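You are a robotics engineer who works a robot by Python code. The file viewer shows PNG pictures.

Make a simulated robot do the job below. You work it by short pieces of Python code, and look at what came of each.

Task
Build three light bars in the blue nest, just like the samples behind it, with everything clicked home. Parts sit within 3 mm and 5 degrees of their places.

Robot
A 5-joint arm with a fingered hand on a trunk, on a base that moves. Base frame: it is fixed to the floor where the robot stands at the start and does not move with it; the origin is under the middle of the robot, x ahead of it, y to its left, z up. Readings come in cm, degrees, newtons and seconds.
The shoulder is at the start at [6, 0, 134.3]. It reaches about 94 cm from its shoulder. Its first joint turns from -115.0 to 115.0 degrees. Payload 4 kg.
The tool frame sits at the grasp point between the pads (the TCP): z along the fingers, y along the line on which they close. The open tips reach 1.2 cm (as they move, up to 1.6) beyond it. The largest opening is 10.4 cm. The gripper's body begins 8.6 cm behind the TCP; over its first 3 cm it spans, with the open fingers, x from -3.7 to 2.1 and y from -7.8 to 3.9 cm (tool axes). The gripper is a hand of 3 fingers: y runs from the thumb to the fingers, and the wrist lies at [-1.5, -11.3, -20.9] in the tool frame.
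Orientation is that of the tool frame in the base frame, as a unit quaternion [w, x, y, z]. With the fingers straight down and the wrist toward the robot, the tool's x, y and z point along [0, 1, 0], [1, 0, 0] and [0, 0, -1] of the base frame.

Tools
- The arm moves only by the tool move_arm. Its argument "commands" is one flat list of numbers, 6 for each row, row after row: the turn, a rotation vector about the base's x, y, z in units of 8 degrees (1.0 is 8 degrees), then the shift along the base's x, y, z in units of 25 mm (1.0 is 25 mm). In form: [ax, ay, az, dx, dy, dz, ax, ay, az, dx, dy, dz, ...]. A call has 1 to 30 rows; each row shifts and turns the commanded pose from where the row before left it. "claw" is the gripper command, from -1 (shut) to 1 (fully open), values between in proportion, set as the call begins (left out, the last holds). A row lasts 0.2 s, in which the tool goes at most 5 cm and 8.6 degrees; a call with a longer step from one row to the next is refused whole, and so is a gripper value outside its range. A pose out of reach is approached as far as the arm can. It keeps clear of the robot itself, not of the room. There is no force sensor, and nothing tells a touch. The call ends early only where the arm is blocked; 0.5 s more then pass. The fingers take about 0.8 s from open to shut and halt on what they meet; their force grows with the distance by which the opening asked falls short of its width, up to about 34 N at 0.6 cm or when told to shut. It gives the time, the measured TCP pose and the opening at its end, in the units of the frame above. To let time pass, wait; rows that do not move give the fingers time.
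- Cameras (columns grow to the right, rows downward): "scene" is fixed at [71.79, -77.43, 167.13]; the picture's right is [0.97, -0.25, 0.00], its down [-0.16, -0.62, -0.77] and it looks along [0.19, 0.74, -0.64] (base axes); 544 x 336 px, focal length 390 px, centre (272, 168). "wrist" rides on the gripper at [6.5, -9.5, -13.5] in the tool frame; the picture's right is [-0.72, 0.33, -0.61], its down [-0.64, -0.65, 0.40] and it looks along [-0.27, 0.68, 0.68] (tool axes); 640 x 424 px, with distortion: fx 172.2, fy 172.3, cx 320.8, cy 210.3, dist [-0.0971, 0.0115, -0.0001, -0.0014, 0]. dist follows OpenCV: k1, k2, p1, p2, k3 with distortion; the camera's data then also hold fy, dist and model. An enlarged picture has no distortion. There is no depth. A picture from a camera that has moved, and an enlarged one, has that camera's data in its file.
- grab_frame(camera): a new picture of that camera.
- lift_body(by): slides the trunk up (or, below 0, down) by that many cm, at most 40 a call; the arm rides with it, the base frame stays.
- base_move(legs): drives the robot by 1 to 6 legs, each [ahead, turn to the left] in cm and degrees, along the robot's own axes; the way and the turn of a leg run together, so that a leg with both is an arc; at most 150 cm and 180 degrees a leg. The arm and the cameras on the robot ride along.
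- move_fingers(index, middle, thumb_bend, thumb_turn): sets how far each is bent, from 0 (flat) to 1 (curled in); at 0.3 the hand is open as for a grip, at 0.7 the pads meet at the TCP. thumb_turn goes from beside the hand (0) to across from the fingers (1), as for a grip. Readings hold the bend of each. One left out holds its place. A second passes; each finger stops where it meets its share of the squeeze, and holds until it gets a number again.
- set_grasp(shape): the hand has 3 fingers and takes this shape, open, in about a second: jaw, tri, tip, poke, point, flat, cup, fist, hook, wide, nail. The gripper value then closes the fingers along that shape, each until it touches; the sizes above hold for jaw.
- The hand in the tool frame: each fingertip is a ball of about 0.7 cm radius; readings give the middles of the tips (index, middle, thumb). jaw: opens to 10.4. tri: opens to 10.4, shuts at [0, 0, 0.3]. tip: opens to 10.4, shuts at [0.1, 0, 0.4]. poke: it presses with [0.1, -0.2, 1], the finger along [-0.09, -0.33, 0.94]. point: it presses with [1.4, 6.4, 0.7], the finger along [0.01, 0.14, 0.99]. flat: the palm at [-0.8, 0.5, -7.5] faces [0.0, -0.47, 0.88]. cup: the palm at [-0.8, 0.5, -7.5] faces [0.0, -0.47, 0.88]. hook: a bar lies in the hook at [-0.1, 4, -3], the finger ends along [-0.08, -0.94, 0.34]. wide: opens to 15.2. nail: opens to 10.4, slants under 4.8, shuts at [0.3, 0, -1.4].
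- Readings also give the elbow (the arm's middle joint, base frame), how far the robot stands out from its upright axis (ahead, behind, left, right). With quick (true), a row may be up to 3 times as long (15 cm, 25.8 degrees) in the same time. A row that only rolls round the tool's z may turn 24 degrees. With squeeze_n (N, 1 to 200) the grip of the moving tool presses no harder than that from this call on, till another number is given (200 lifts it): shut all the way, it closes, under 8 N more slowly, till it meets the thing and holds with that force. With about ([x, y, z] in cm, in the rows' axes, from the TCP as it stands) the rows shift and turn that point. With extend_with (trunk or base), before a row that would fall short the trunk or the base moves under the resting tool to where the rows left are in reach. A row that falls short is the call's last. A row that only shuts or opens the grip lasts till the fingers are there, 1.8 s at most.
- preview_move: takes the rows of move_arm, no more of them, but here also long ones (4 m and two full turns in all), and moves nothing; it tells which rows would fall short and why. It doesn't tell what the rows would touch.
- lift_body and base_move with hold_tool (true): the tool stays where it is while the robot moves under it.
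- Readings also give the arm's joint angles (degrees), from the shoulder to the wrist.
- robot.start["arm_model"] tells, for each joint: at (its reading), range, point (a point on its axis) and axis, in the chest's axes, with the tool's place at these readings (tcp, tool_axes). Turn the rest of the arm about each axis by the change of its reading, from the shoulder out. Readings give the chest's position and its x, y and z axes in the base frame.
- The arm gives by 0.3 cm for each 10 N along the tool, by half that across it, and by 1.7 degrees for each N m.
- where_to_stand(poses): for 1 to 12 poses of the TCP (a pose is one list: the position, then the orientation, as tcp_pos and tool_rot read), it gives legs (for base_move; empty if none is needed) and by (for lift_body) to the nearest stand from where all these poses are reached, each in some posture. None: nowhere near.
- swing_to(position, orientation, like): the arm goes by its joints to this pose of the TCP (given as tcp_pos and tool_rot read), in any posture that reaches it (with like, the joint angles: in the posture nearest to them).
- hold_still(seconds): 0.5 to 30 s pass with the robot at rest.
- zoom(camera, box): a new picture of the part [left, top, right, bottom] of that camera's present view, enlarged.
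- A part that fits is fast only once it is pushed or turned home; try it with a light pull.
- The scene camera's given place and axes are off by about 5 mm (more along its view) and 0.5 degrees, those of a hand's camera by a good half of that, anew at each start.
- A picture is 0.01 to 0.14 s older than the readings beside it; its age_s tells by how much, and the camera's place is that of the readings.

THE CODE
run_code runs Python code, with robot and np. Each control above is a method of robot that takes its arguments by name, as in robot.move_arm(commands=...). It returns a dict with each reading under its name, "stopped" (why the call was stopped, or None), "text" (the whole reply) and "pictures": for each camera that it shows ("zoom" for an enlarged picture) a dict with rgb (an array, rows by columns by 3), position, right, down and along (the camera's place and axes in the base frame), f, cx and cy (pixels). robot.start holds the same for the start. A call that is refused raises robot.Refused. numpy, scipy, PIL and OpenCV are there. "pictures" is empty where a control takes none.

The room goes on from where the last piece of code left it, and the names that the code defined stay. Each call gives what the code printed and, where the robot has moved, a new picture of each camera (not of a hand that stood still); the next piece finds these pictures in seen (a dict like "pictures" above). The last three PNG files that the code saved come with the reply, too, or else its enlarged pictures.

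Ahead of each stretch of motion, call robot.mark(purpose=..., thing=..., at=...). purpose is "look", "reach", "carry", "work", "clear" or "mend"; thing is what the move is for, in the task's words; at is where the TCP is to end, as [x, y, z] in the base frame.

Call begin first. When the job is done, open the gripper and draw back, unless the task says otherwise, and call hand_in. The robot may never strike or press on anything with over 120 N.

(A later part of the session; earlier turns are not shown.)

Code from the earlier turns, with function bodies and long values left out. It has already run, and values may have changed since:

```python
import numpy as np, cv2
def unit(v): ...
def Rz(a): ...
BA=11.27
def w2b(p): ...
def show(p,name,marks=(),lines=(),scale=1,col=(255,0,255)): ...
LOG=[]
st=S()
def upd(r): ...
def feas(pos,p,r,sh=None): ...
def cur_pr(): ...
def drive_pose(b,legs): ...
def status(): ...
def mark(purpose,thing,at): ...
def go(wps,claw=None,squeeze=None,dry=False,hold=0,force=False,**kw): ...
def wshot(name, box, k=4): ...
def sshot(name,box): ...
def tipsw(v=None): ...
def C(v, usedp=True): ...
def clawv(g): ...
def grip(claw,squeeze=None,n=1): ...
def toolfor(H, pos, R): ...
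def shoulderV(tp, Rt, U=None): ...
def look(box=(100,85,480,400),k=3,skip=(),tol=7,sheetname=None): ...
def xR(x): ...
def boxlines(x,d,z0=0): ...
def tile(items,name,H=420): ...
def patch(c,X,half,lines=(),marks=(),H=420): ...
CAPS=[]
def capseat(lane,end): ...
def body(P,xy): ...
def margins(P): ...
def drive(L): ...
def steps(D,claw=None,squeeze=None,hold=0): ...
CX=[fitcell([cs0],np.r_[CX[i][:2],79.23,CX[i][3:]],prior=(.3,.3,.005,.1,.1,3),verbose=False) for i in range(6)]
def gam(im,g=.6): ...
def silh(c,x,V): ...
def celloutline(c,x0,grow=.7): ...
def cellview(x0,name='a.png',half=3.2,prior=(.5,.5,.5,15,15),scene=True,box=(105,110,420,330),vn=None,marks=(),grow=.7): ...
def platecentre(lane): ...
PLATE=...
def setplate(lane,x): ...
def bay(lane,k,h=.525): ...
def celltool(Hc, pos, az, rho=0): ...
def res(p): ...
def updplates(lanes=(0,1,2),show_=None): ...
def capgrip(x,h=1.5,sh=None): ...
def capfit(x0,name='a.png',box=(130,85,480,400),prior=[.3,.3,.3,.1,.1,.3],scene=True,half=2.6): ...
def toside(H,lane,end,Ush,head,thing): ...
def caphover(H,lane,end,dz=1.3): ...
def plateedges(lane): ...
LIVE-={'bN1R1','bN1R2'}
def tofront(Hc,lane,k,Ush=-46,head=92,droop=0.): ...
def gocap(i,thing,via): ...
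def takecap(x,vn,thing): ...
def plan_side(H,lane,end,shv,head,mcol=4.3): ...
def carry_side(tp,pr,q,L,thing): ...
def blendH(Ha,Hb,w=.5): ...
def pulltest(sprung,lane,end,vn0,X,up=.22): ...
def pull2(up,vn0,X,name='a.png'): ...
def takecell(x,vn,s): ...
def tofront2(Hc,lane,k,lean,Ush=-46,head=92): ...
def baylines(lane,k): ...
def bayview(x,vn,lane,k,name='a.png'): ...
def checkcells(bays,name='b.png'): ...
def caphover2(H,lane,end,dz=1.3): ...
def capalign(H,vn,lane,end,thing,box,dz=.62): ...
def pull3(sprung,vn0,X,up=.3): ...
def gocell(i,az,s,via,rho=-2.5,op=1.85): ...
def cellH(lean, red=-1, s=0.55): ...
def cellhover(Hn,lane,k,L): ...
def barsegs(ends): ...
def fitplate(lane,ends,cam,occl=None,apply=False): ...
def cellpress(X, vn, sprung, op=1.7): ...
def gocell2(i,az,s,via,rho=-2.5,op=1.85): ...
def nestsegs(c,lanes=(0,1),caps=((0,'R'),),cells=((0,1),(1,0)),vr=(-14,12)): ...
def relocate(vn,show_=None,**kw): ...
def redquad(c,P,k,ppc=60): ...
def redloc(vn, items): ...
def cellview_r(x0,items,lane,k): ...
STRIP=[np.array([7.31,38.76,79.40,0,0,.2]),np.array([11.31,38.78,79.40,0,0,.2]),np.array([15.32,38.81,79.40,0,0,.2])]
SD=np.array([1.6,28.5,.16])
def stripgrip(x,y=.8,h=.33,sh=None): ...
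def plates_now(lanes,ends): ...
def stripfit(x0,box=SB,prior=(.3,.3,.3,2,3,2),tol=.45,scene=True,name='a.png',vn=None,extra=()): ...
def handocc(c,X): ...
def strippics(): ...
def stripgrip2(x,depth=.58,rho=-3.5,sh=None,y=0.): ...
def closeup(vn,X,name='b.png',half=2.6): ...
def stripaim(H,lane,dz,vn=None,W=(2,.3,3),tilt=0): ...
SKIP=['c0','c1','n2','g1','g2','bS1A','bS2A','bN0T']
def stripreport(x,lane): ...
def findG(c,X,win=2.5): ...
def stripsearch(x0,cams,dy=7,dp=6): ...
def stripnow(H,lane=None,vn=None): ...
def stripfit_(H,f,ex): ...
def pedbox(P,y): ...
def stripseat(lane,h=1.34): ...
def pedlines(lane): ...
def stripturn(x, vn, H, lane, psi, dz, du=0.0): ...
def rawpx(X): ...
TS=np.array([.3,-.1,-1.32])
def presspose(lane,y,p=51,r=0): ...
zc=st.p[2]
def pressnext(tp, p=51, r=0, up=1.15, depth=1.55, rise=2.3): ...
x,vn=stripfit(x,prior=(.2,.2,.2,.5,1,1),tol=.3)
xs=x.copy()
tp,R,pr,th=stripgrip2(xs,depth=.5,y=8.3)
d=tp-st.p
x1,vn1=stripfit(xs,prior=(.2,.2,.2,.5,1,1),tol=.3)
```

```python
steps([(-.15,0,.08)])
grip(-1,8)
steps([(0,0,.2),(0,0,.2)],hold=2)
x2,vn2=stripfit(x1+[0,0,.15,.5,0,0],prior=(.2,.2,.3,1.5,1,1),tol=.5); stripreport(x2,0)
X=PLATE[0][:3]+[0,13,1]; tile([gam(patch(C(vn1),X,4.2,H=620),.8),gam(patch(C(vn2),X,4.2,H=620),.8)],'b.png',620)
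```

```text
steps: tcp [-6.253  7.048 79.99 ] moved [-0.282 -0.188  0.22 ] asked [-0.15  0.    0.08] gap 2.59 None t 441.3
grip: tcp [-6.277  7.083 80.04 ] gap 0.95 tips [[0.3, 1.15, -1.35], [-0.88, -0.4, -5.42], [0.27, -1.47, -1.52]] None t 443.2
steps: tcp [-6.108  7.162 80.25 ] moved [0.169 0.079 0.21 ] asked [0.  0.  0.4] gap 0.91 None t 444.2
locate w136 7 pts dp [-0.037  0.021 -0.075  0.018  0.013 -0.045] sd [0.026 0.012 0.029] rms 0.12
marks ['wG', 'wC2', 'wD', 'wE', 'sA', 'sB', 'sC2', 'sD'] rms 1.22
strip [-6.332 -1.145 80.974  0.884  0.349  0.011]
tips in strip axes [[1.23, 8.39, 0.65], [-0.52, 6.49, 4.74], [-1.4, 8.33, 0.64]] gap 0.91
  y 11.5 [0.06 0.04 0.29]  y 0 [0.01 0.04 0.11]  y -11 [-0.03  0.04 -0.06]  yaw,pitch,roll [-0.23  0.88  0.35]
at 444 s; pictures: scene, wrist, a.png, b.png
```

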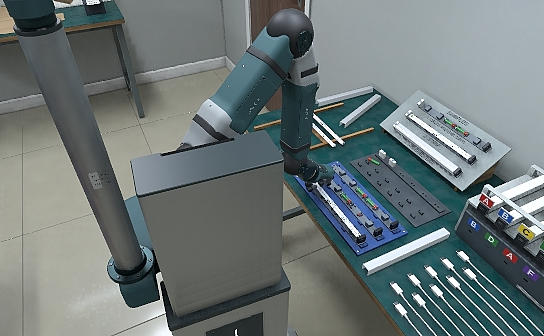

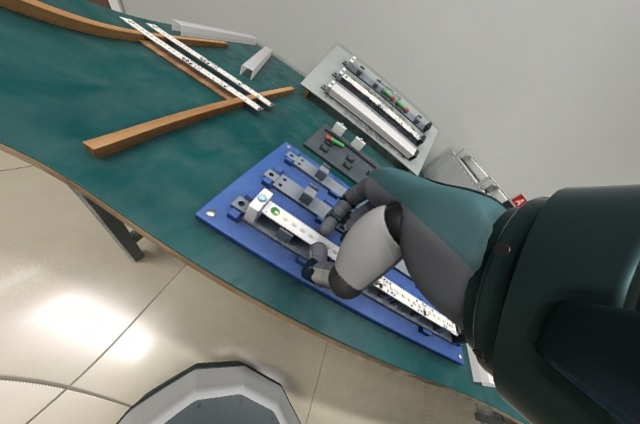

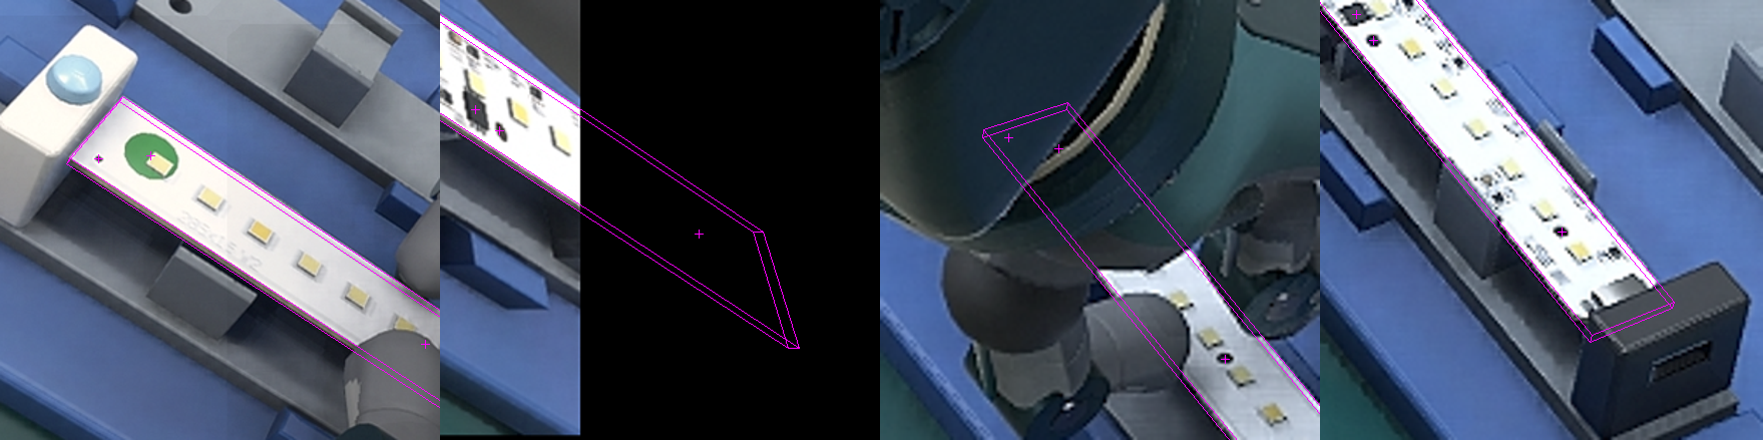

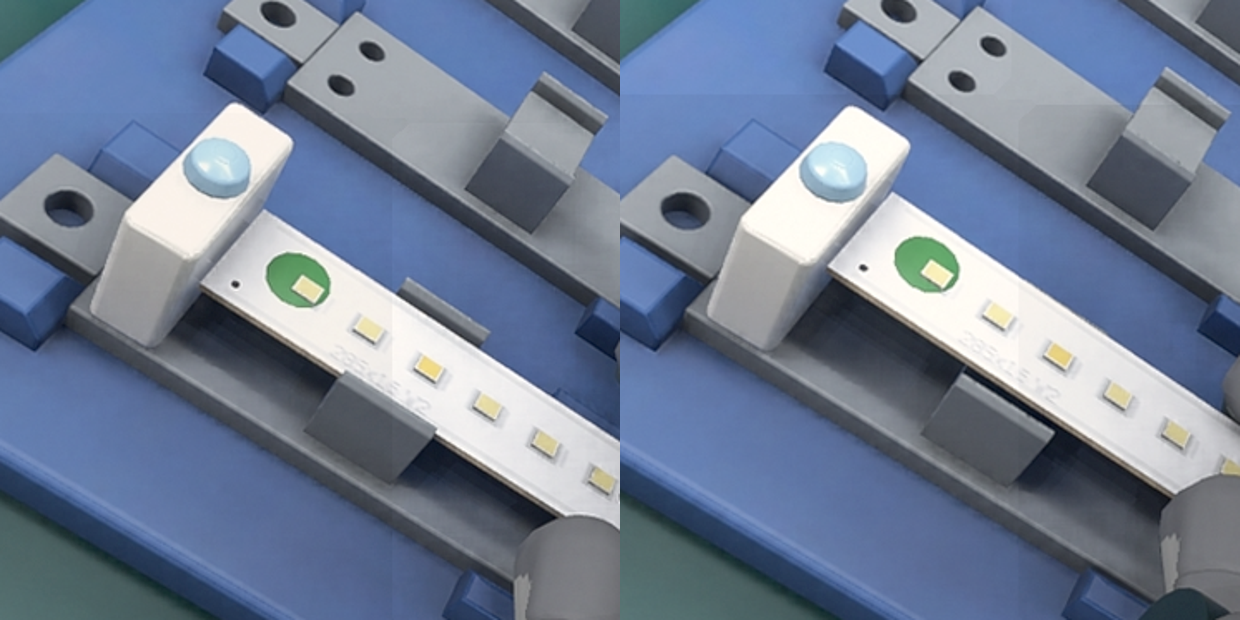

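```python
import inspect,os
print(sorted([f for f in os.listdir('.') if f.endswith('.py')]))
status()
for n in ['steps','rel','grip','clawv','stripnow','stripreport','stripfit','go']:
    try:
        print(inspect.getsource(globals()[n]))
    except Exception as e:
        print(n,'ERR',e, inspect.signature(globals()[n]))
```

```text
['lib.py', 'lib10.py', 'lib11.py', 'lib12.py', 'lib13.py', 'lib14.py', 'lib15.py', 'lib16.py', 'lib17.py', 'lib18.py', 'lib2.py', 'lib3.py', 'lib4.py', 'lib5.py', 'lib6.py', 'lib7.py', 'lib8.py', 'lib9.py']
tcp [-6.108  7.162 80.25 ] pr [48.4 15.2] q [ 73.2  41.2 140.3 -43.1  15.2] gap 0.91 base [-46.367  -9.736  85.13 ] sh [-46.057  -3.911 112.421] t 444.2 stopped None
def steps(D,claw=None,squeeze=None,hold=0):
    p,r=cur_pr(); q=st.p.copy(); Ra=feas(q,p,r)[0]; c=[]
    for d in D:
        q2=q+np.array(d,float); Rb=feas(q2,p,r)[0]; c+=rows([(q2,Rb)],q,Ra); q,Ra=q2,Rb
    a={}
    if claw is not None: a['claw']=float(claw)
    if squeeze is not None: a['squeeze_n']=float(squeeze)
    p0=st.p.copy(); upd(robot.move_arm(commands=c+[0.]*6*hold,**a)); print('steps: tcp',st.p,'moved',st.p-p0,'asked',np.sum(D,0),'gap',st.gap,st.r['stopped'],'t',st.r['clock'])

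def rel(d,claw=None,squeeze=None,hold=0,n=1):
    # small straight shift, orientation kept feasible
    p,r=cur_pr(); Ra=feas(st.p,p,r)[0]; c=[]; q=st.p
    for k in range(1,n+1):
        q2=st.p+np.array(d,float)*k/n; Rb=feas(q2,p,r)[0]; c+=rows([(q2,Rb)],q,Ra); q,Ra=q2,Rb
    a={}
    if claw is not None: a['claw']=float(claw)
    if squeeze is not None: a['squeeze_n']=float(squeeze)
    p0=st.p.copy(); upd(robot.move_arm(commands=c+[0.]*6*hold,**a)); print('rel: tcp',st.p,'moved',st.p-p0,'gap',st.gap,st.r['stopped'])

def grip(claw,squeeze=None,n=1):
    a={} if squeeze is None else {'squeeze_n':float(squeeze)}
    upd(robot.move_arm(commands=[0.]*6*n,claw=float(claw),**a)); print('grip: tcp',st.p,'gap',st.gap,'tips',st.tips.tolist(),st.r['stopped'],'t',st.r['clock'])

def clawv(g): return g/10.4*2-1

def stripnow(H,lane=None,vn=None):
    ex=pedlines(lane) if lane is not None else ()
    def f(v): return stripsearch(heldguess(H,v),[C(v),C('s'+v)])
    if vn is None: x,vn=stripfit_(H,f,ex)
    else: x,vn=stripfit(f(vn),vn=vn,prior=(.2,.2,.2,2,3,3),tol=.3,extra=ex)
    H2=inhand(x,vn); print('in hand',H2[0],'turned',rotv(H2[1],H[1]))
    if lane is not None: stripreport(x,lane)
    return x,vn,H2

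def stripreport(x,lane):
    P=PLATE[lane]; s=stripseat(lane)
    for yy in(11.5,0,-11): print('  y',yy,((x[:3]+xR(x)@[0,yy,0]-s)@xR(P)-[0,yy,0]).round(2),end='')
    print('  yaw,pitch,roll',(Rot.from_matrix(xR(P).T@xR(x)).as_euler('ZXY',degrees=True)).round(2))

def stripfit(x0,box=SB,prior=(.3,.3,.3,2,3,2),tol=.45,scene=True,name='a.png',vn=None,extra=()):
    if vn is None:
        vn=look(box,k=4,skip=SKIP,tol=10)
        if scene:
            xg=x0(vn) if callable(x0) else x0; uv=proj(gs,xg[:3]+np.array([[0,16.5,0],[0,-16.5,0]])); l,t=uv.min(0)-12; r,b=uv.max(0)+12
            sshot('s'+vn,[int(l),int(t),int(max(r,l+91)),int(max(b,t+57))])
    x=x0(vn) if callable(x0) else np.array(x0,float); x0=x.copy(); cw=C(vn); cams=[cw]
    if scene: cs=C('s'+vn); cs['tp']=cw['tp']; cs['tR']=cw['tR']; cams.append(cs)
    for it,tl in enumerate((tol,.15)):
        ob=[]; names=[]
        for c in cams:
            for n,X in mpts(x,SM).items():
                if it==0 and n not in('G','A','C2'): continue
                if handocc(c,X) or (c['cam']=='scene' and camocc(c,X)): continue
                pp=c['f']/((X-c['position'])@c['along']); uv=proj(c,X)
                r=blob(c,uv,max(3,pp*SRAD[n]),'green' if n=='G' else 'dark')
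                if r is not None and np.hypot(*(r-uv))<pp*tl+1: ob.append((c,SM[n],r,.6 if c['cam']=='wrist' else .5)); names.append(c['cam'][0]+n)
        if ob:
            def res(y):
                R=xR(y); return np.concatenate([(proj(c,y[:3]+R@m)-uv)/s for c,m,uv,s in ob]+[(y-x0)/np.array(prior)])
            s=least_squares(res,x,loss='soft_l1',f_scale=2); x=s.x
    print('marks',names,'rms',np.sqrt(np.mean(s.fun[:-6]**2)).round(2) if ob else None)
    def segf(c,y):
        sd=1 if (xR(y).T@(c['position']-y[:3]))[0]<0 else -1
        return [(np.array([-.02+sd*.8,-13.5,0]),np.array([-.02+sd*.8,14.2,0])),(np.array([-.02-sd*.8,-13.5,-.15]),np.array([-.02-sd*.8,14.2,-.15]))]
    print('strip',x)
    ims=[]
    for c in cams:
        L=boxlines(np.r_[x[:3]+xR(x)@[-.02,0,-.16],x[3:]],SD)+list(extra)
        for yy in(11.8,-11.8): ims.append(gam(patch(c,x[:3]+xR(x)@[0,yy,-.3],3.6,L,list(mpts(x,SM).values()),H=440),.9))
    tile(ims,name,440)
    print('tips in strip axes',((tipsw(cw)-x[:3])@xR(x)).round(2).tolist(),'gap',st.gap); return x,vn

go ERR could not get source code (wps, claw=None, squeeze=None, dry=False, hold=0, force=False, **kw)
at 444 s; pictures: none, as the robot has not moved
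```

```python
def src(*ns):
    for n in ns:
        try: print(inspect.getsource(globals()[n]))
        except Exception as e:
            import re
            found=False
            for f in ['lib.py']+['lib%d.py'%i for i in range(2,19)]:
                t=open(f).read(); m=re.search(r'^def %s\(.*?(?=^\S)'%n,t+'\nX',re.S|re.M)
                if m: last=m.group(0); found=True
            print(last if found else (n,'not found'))
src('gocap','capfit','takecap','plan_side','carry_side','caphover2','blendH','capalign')
```

```text
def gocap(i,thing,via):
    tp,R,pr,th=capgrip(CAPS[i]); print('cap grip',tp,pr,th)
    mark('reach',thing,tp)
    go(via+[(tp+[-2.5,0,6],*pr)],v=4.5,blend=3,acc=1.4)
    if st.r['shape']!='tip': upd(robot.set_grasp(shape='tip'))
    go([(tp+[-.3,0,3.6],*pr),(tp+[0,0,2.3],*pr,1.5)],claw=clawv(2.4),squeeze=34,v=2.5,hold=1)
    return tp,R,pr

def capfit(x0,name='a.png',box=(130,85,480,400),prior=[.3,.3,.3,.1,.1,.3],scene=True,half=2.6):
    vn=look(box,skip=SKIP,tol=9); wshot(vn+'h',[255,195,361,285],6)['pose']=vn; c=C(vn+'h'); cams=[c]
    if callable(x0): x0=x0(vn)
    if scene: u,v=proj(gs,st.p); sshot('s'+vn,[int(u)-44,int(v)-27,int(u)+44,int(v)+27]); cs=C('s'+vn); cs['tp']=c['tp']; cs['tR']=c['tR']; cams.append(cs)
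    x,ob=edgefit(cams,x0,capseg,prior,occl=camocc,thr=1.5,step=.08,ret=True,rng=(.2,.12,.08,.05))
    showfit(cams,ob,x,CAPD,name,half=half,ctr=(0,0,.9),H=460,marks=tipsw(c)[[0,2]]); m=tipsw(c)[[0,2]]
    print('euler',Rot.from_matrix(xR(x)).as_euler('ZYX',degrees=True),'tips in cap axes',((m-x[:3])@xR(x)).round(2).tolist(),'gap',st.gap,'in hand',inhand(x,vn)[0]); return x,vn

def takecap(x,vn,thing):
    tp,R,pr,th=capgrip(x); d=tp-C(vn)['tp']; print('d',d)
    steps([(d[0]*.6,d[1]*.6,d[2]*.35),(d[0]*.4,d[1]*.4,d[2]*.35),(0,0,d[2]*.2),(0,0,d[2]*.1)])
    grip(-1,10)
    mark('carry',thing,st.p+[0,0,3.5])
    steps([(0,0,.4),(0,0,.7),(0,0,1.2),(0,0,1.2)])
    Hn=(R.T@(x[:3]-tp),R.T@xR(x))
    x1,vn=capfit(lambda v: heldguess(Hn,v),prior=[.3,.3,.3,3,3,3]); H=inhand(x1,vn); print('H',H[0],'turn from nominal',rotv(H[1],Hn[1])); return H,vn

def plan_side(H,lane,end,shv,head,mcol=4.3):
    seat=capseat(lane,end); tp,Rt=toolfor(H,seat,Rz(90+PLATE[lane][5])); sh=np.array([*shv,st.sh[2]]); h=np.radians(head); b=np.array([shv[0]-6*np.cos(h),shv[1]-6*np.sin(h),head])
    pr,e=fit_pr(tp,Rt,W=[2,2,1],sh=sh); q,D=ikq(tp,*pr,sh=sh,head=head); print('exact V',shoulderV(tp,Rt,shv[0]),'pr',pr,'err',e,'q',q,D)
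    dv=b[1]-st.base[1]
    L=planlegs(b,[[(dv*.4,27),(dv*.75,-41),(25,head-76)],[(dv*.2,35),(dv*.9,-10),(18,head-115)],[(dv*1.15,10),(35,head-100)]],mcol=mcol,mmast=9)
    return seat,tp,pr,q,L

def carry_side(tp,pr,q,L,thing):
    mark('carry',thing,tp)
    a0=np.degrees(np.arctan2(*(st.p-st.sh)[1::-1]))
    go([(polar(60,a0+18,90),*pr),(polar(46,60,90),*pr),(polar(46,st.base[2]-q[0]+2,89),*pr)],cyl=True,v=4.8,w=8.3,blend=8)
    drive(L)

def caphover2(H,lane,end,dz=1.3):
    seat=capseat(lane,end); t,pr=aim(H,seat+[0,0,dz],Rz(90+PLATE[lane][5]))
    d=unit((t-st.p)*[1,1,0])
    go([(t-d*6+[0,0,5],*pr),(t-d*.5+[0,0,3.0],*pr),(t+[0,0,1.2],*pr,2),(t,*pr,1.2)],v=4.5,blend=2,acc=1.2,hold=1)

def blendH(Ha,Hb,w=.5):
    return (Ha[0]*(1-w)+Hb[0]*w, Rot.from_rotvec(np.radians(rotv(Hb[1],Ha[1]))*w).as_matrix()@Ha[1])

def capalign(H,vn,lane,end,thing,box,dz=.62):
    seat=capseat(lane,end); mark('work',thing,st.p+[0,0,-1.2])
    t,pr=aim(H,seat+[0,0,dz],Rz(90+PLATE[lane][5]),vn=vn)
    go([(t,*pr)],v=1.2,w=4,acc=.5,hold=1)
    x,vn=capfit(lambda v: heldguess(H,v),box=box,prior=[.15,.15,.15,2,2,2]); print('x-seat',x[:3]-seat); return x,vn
at 444 s; pictures: none, as the robot has not moved
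```

```python
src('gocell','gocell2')
print(SKIP, sorted(LIVE))
mark('work','LED strip of the first bar',st.p+[0,0,-.4])
steps([(0,0,-.15),(0,0,-.15),(0,0,-.12)],hold=1)
xs=np.r_[stripseat(0),0,0,PLATE[0][5]]
x,vn=stripfit(xs,extra=pedlines(0)); stripreport(x,0)
```

```text
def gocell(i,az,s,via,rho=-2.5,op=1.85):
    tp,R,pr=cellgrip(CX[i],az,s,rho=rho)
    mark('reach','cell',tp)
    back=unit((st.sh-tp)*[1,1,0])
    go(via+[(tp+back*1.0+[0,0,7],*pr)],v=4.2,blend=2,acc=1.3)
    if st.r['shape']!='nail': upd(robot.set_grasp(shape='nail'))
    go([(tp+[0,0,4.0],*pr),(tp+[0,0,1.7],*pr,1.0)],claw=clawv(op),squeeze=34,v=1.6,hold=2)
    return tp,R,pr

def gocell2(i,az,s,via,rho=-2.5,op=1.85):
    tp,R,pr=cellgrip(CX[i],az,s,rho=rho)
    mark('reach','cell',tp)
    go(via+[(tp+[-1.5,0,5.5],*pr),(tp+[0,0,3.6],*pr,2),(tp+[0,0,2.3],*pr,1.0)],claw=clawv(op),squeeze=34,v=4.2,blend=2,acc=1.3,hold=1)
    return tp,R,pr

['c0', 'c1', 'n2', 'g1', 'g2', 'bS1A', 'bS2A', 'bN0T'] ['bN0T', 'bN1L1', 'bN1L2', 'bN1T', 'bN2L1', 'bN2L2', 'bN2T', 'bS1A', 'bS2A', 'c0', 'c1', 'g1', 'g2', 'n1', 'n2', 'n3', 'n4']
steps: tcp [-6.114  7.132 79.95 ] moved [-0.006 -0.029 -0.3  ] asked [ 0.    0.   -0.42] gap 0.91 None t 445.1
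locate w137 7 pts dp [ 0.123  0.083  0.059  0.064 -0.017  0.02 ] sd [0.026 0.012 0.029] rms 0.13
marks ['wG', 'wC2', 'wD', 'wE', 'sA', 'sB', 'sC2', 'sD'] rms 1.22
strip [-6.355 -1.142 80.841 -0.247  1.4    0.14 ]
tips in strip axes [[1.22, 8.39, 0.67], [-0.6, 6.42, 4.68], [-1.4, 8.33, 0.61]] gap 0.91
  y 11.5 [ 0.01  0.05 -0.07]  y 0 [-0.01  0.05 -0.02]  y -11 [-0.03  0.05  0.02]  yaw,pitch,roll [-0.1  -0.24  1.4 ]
at 445 s; pictures: scene, wrist, a.png
```

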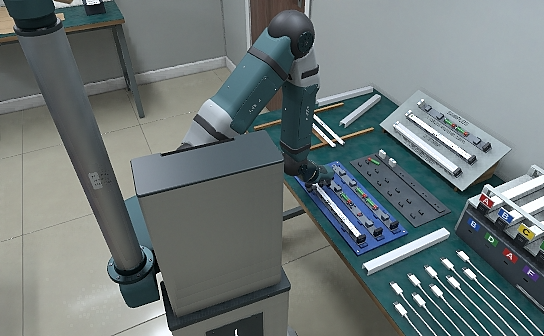

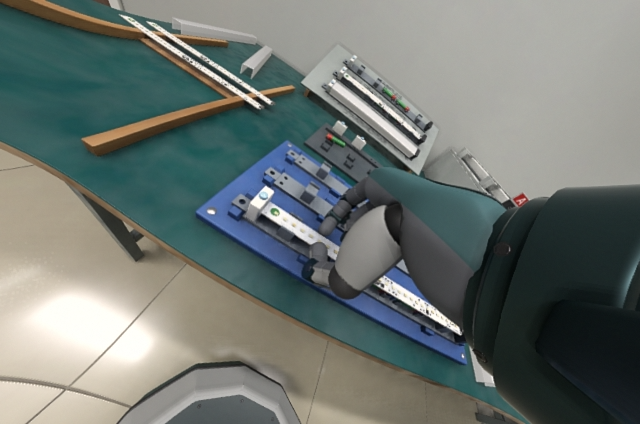

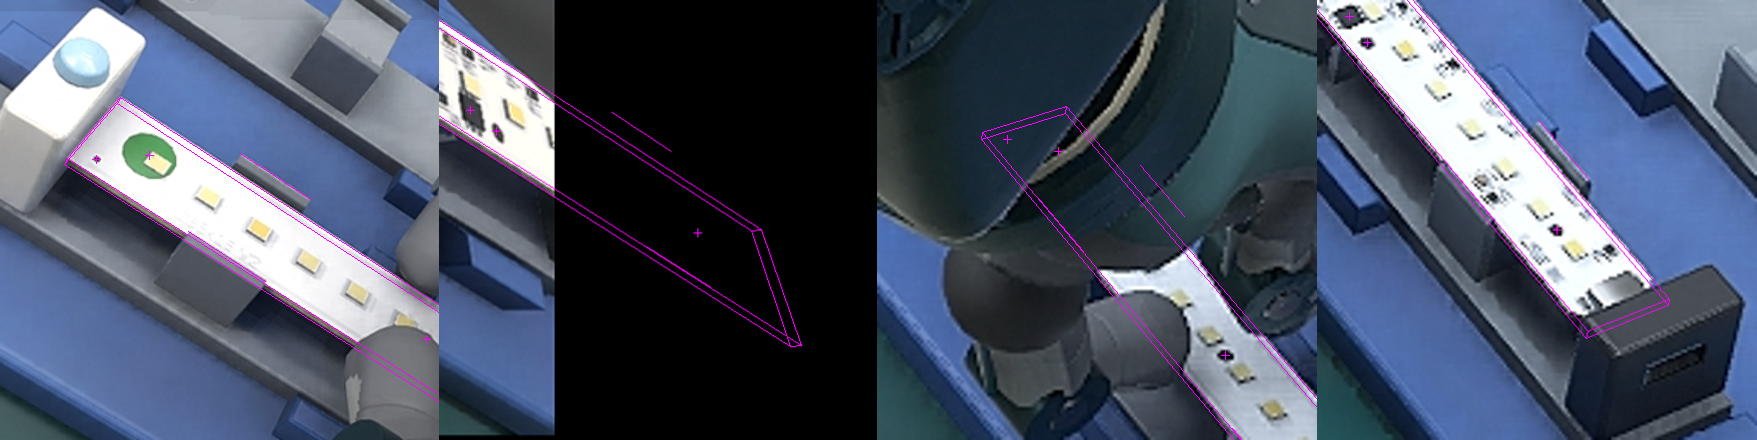

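```python
print(CAPS, CX, STRIP)
c=C(sshot('sq',[330,85,500,200]))
gam(show(c,None,scale=1.3),.9).save('a.png'); print(c['rgb'].shape)
wshot('wq',[290,30,450,175],6)['pose']=vn; cw=C('wq'); gam(show(cw,None,scale=1.2),.9).save('b.png'); print(cw['rgb'].shape)
cs=C('s'+vn); X=tipsw(C(vn))[2]
L=[boxlines(np.r_[PLATE[0][:3]+[-5.79,0,.45],0,0,0],[2.6,28.8,2.2])][0]
tile([gam(patch(c_,X+[-1,0,1],5,L,tipsw(C(vn)),H=640),.8) for c_ in(C(vn),cs)],'c.png',640)
```

```text
[array([23.36 , 12.344, 79.4  ,  0.   ,  0.   ,  0.209]), array([23.383,  6.948, 79.4  , -0.   ,  0.   ,  0.222]), array([23.4  ,  1.549, 79.4  ,  0.   ,  0.   ,  0.218]), array([23.386, -3.878, 79.4  , -0.001, -0.001,  0.212]), array([23.407, -9.271, 79.4  , -0.001, -0.001,  0.213]), array([ 23.507, -14.8  ,  79.38 ,   0.   ,   0.   ,   0.2  ])] [array([ 19.309,  11.497,  79.23 ,   0.01 ,  -0.009, 108.883]), array([19.293,  4.94 , 79.23 ,  0.004, -0.001, 88.58 ]), array([14.565,  3.92 , 79.23 ,  0.002, -0.01 , 23.259]), array([14.535, -1.074, 79.23 ,  0.003, -0.015, 14.224]), array([14.57 , -5.461, 79.23 , -0.002, -0.002,  0.248]), array([ 17.716, -10.885,  79.23 ,   0.   ,  -0.009, -16.474])] [array([ 4.157, 38.567, 79.383,  0.003, -0.003,  9.907]), array([11.31, 38.78, 79.4 ,  0.  ,  0.  ,  0.2 ]), array([15.32, 38.81, 79.4 ,  0.  ,  0.  ,  0.2 ])]
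(690, 1020, 3)
(1090, 1271, 3)
at 445 s; pictures: a.png, b.png, c.png
```

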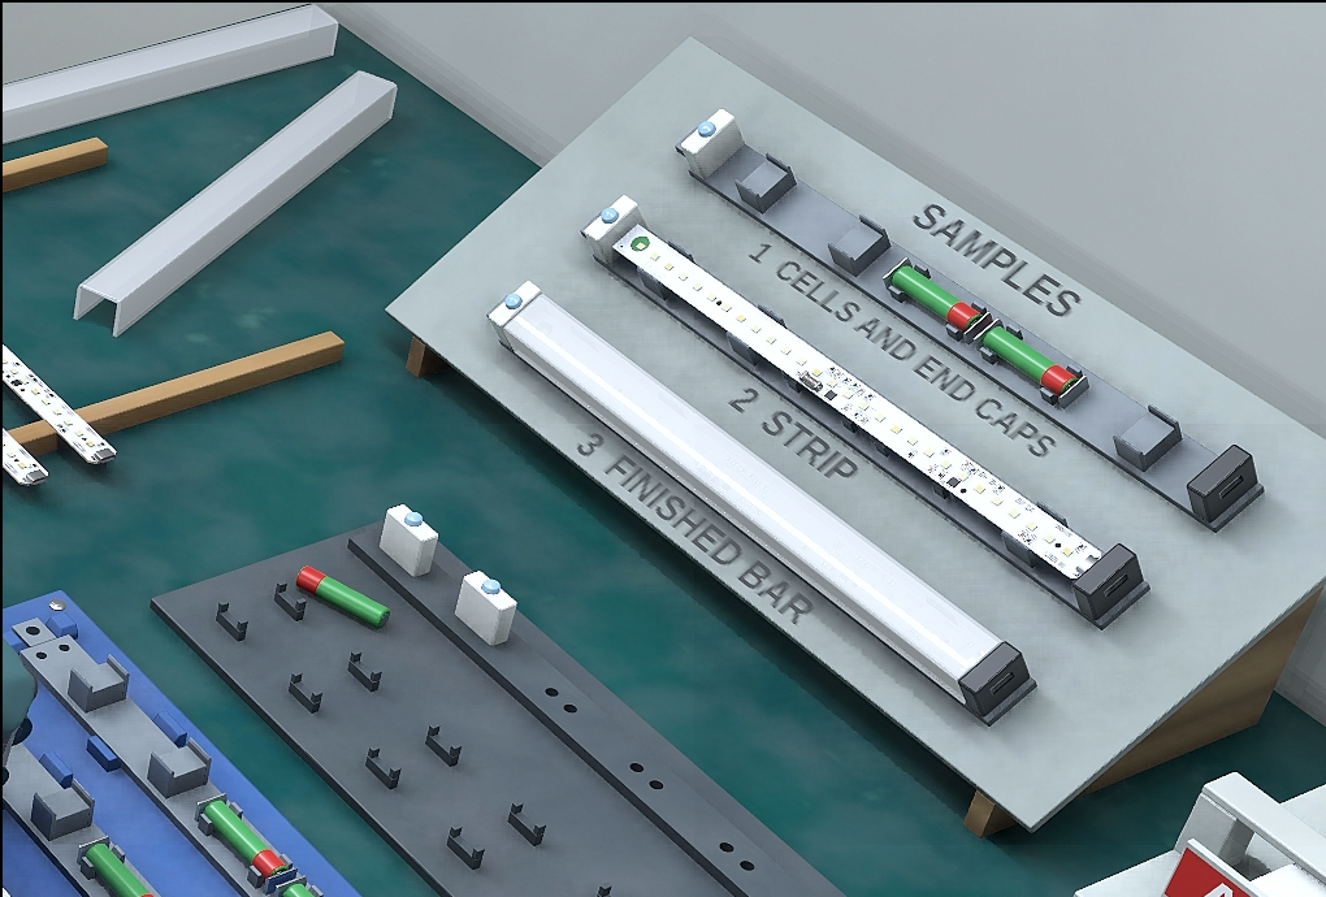

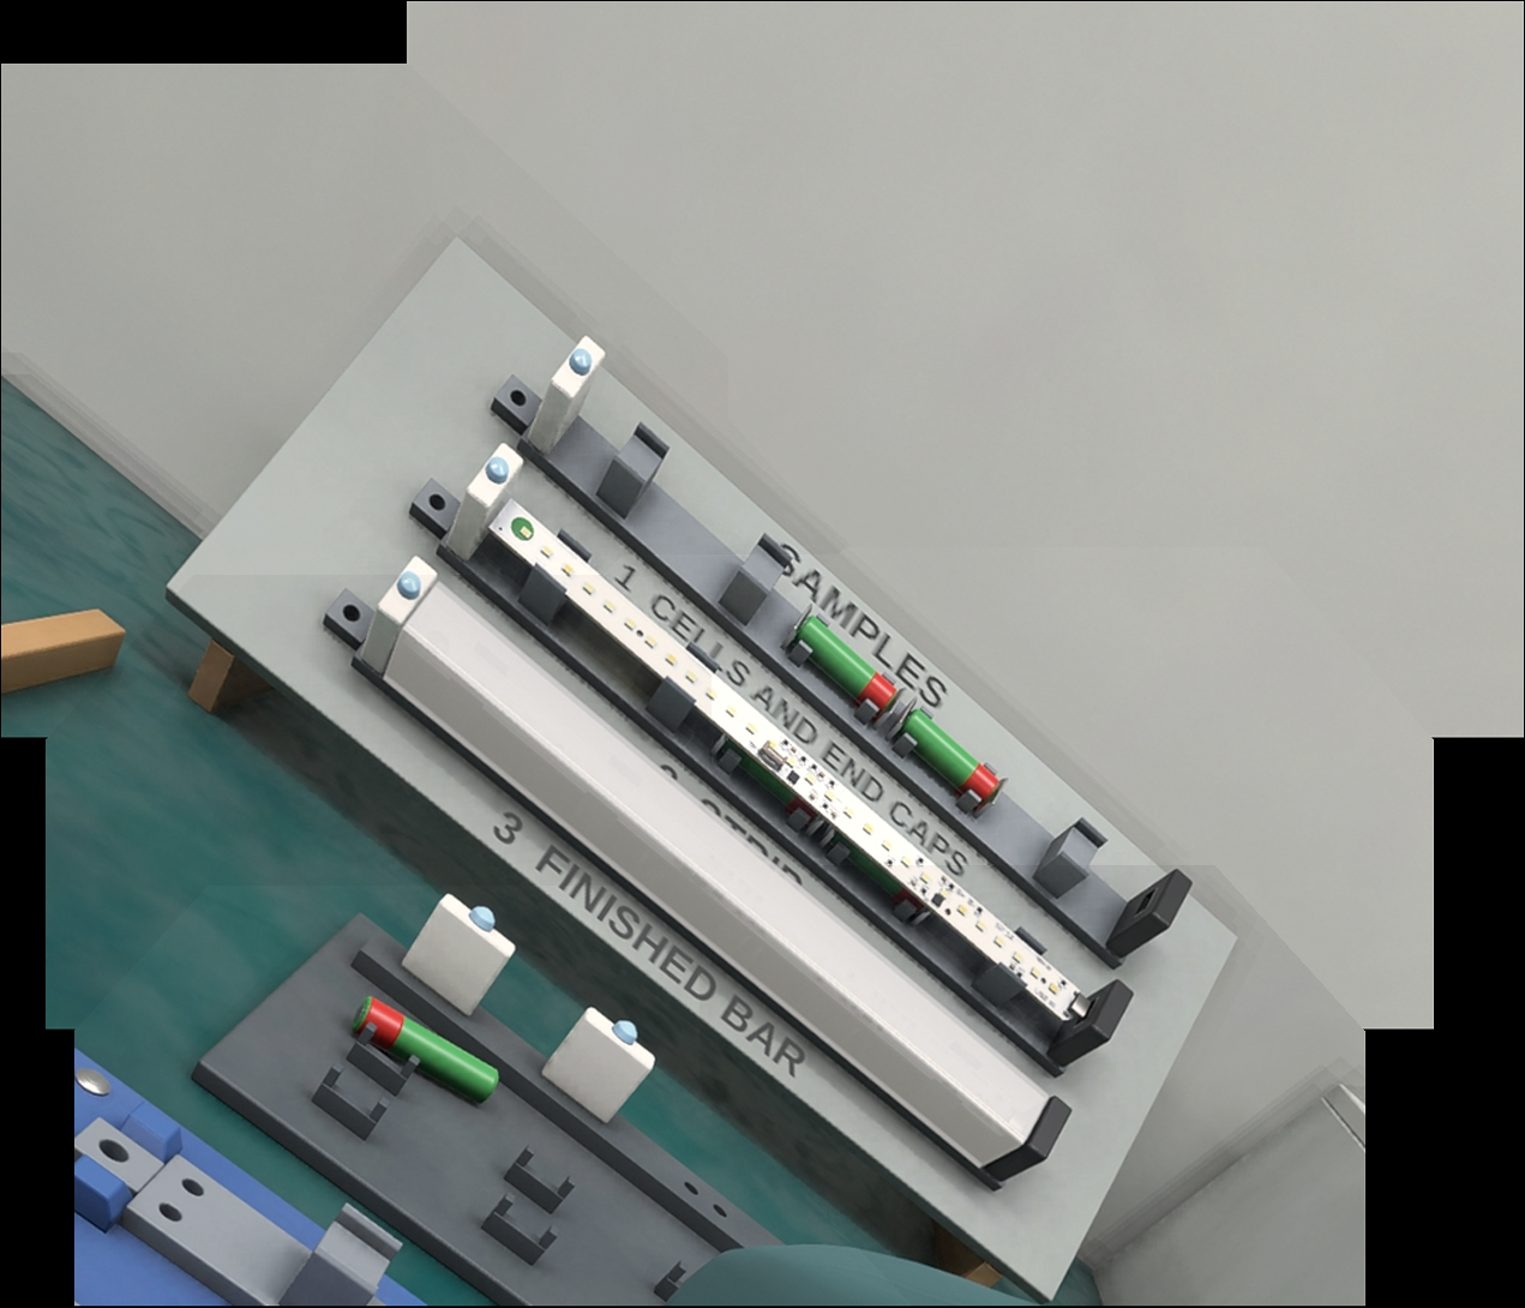

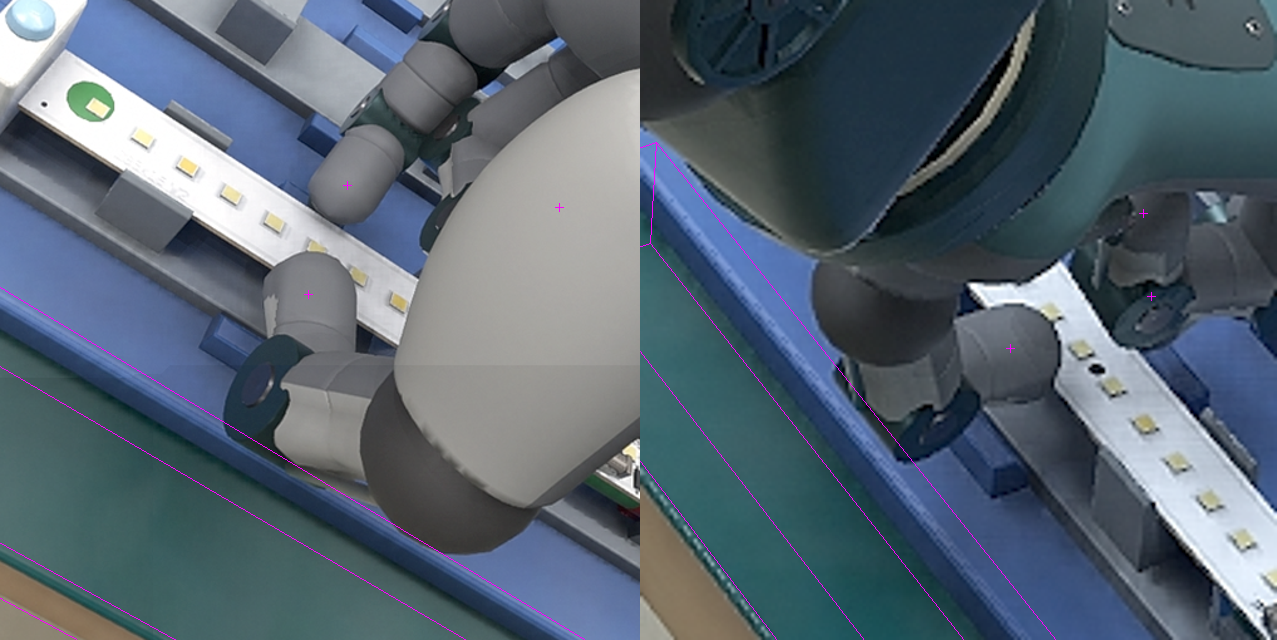

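```python
for a in (23,25,27,29):
    b=drive_pose(st.base,[[a,0]]); sh=np.r_[body(b[None],(6,0))[0]+(st.sh[:2]-body(st.base[None],(6,0))[0]),st.sh[2]]
    tp,R,pr,th=capgrip(CAPS[0],sh=sh); Hn=(R.T@(CAPS[0][:3]-tp),R.T@xR(CAPS[0]))
    tq,Rt=toolfor(Hn,capseat(1,'L'),Rz(90+PLATE[1][5]))
    print(a,sh.round(1),'theta %.1f'%th,pr,'V for U=-9.5,-11:',round(shoulderV(tq,Rt,-9.5),1),round(shoulderV(tq,Rt,-11),1),round(shoulderV(tq,Rt,-12),1))
for U in(-9.5,-10,-11,-12):
  for hd in (6,10):
    h=np.radians(hd); print(U,hd,[round(float(m[0]),1) for m in margins(np.array([[U-6*np.cos(h),-58-6*np.sin(h),hd]]))])
print([ (round(l['clock']),np.round(w2b([*l['robot x, y, heading'][:2],0])[:2],1).tolist(),round(l['robot x, y, heading'][2]-BA,1)) for i,l in enumerate(LOG) if i and abs(l['robot x, y, heading'][2]-LOG[i-1]['robot x, y, heading'][2])>20])
```

```text
23 [-44.1  19.1 112.3] theta 5.1 [52.696 -8.482] V for U=-9.5,-11: -73.1 -86.2 -95.0
25 [-43.9  21.1 112.3] theta 6.3 [ 52.537 -10.461] V for U=-9.5,-11: -55.0 -65.6 -72.7
27 [-43.7  23.  112.3] theta 7.6 [ 52.344 -12.437] V for U=-9.5,-11: -42.9 -51.7 -57.6
29 [-43.6  25.  112.3] theta 8.8 [ 52.116 -14.41 ] V for U=-9.5,-11: -34.1 -41.7 -46.8
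-9.5 6 [4.2, 44.7, 76.7]
-9.5 10 [3.1, 43.2, 77.1]
-10 6 [4.7, 44.3, 76.7]
-10 10 [3.6, 42.8, 77.1]
-11 6 [5.7, 43.5, 76.8]
-11 10 [4.6, 42.0, 77.2]
-12 6 [6.7, 42.7, 76.9]
-12 10 [5.6, 41.2, 77.3]
[(7, [-48.3, 33.9], 90.2), (75, [-16.4, -82.2], 11.0), (116, [-45.9, -2.3], 92.2), (161, [-19.7, -82.2], 19.8), (189, [-47.1, -6.6], 93.1), (229, [-16.6, -75.2], 5.2), (260, [-45.5, -1.3], 92.2), (301, [-16.1, -63.1], 6.4), (330, [-45.7, 2.3], 84.8)]
at 445 s; pictures: none, as the robot has not moved
```

```python
mark('clear','LED strip of the first bar',st.p+[0,0,3])
steps([(0,0,0)],claw=clawv(2.5),squeeze=34,hold=1)
L=[[25.6,0]]
b=drive_pose(st.base,L); sh=np.r_[body(b[None],(6,0))[0]+(st.sh[:2]-body(st.base[None],(6,0))[0]),st.sh[2]]
tp,R,pr,th=capgrip(CAPS[0],sh=sh); off=sh-st.sh; p0,r0=cur_pr()
go([(st.p+[0,0,1.2],p0,r0,1),(st.p+[.3,0,4.5],p0,r0),(tp+[-4,0,7.5]-off,*pr)],v=4.5,blend=2.5,acc=1.2)
mark('reach','white end cap',tp)
drive(L)
x=np.r_[stripseat(0),0,0,PLATE[0][5]]
c=C(sshot('sp',[290,150,420,260])); gam(show(c,None,[],boxlines(np.r_[x[:3]+[-.02,0,-.16],x[3:]],SD),scale=1.4),.9).save('a.png')
```

```text
steps: tcp [-6.273  7.103 79.82 ] moved [-0.159 -0.03  -0.13 ] asked [0 0 0] gap 2.56 None t 446.5
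go 12 rows: tcp [ 17.379 -13.13   88.86 ] err [0.108 0.075 0.093] [ 0.029 -0.009  0.031] gap 2.48 stop None
["joints allow a turn about the tool's z of: [0.0, 0.0]"]
drive: base [-44.508  16.119  85.43 ] err [-0.27   0.344  0.2  ] sh [-43.899  21.803 112.267] t 451.5 None []
at 451 s; pictures: scene, wrist, a.png
```

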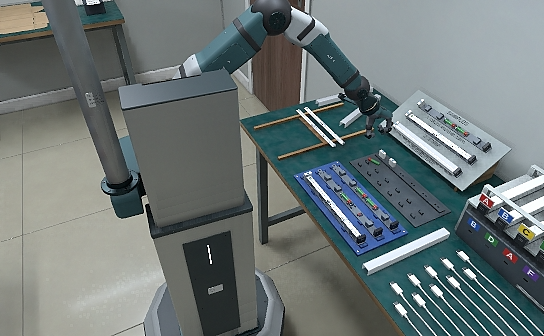

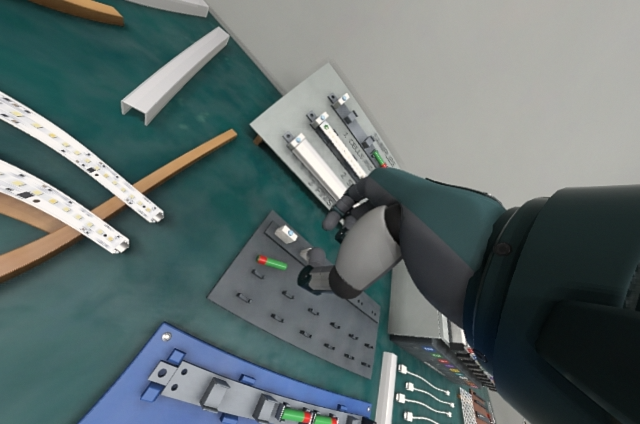

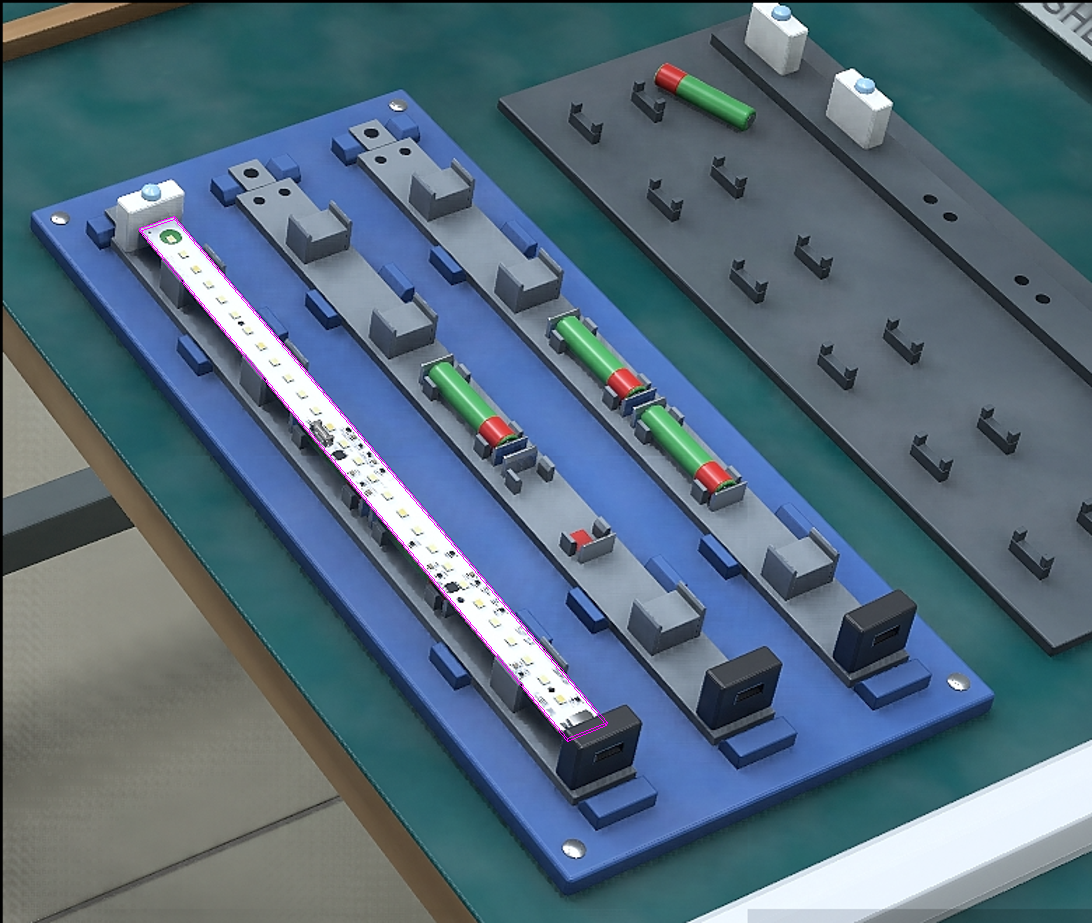

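```python
SKIP=['n2','g1','g2','bS1A','bS2A','bN0T']
vnB=look((100,10,480,400),k=3,skip=SKIP,tol=10); wshot(vnB+'c',[90,0,250,135],5)['pose']=vnB; sshot('sB0',[300,80,400,145])
gam(show(C(vnB+'c'),None,scale=.9),.9).save('b.png')
updplates((1,2))
tp,R,pr,th=capgrip(CAPS[0]); print(tp,pr,th)
upd(robot.set_grasp(shape='tip'))
go([(tp+[-.4,0,3.8],*pr),(tp+[0,0,2.3],*pr,1.5)],claw=clawv(2.4),squeeze=34,v=2.2,blend=1.2,hold=1)
x,vn=capfit(CAPS[0].copy(),prior=[.2,.2,.05,.1,.1,1.5]); print(x-CAPS[0])
```

```text
locate w138 4 pts dp [ 0.095  0.091  0.142  0.084 -0.047 -0.054] sd [0.018 0.02  0.03 ] rms 0.39
plate 1 3 pose [-0.573 -1.179 79.532  0.     0.     0.258] sd [0.039 0.018 0.003 0.01  0.02  0.138] rms 0.05
   shift [-0.001  0.001  0.     0.     0.    -0.002]
plate 2 3 pose [ 5.219 -1.163 79.53   0.     0.     0.218] sd [0.04  0.019 0.003 0.01  0.02  0.138] rms 0.06
   shift [-0.001  0.005  0.     0.     0.     0.001]
[23.4   12.307 81.267] [ 52.469 -11.196] 6.787100304914311
go 4 rows: tcp [23.469 12.26  83.58 ] err [ 0.068 -0.047  0.013] [0.025 0.113 0.01 ] gap 2.58 stop None
["joints allow a turn about the tool's z of: [0.0, 0.0]"]
locate w139 1 pts dp [-0.053 -0.073 -0.055 -0.017  0.006  0.063] sd [0.034 0.03  0.049] rms 0.18
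fit [23.4   12.365 79.393  0.005  0.039  0.272] d [ 0.04   0.021 -0.007  0.004  0.039  0.063] n [94, 112] inl 0.96
euler [0.272 0.039 0.005] tips in cap axes [[2.12, -0.15, 3.93], [-2.02, -0.07, 3.97]] gap 2.58 in hand [ 0.586 -0.179  4.271]
[ 0.04   0.021 -0.007  0.004  0.039  0.063]
at 454 s; pictures: scene, wrist, b.png, a.png
```

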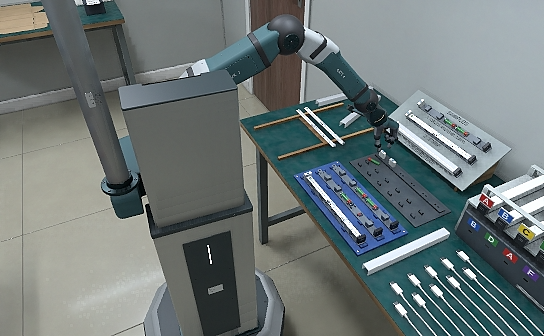

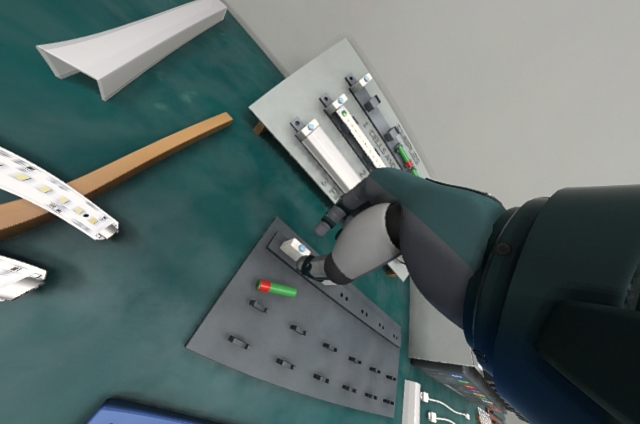

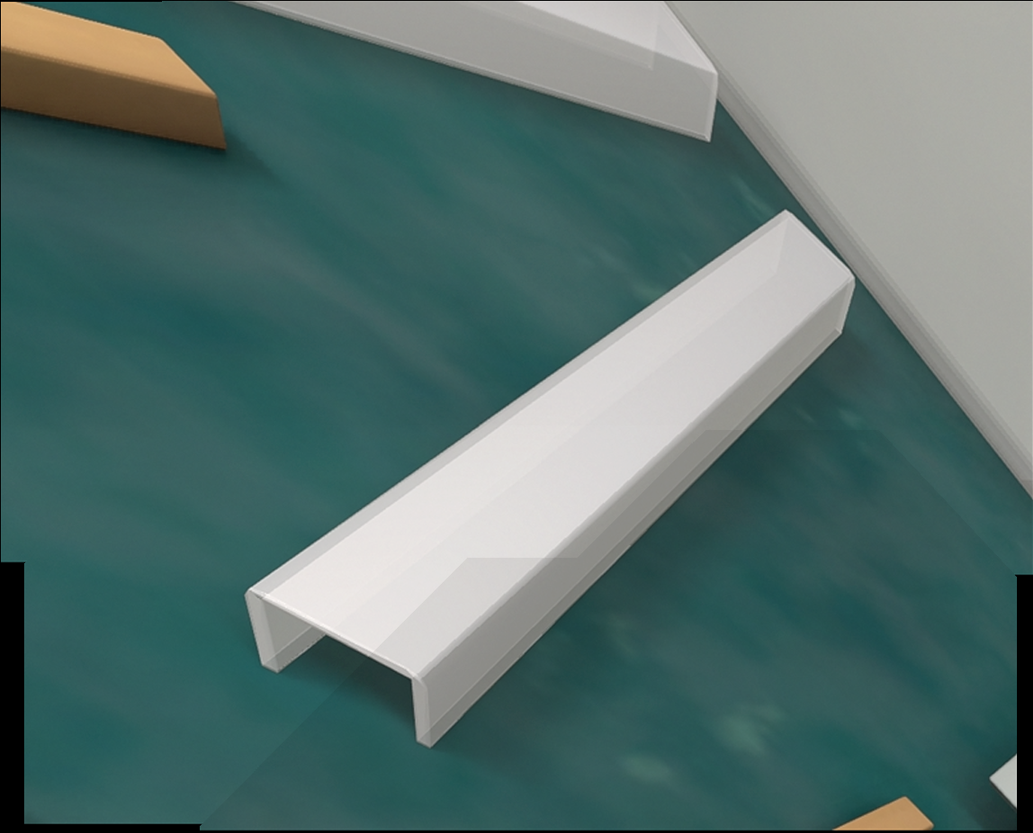

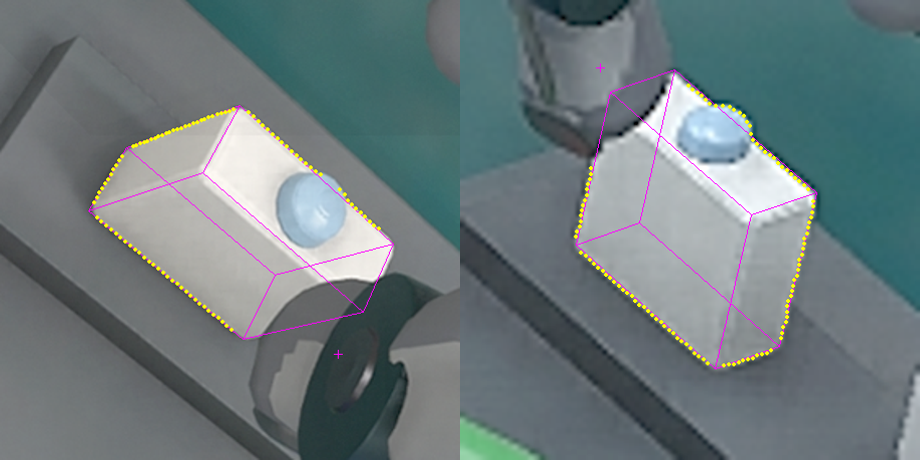

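```python
x[3:5]=0; LIVE.discard('c0')
wshot(vn+'c',[25,0,240,110],4)['pose']=vn; vnB2=vn
H,vn=takecap(x,vn,'white end cap')
seat,tp,pr,q,L=plan_side(H,1,'L',(-11,-62),8)
```

```text
d [-0.147  0.043 -2.443]
steps: tcp [23.445 12.55  81.19 ] moved [-0.024  0.29  -2.39 ] asked [-0.147  0.043 -2.443] gap 2.32 None t 454.9
grip: tcp [23.445 12.55  81.19 ] gap 0.54 tips [[0.2, 0.88, 0.42], [-0.81, -0.39, -5.14], [0.1, -1.03, 0.29]] None t 456.4
steps: tcp [23.347 12.468 84.66 ] moved [-0.098 -0.082  3.47 ] asked [0.  0.  3.5] gap 0.53 None t 457.6
locate w140 1 pts dp [-0.059  0.08  -0.099  0.061  0.069 -0.004] sd [0.031 0.04  0.045] rms 0.14
fit [23.334 12.384 82.876 -0.046  1.49   1.04 ] d [-0.03  -0.094  0.03  -0.106  1.54   0.846] n [60, 78] inl 0.96
euler [ 1.039  1.491 -0.033] tips in cap axes [[0.92, 0.19, 1.42], [-1.0, 0.13, 1.51]] gap 0.53 in hand [ 0.16  -0.07   1.831]
H [ 0.16  -0.07   1.831] turn from nominal [ 1.431 -0.1   -1.021]
exact V -56.224616193153885 pr [ 50.964 -10.388] err [0.024 0.157 0.486] q [-73.61   71.822  53.482  15.661 -10.388] 65.3429957447882
legs [[-63.3, 24.6], [-32.88, -37.3], [25.41, -64.73]] cost 8.5 margins [np.float64(4.2), np.float64(8.6), np.float64(16.5)]
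at 458 s; pictures: scene, wrist, a.png
```

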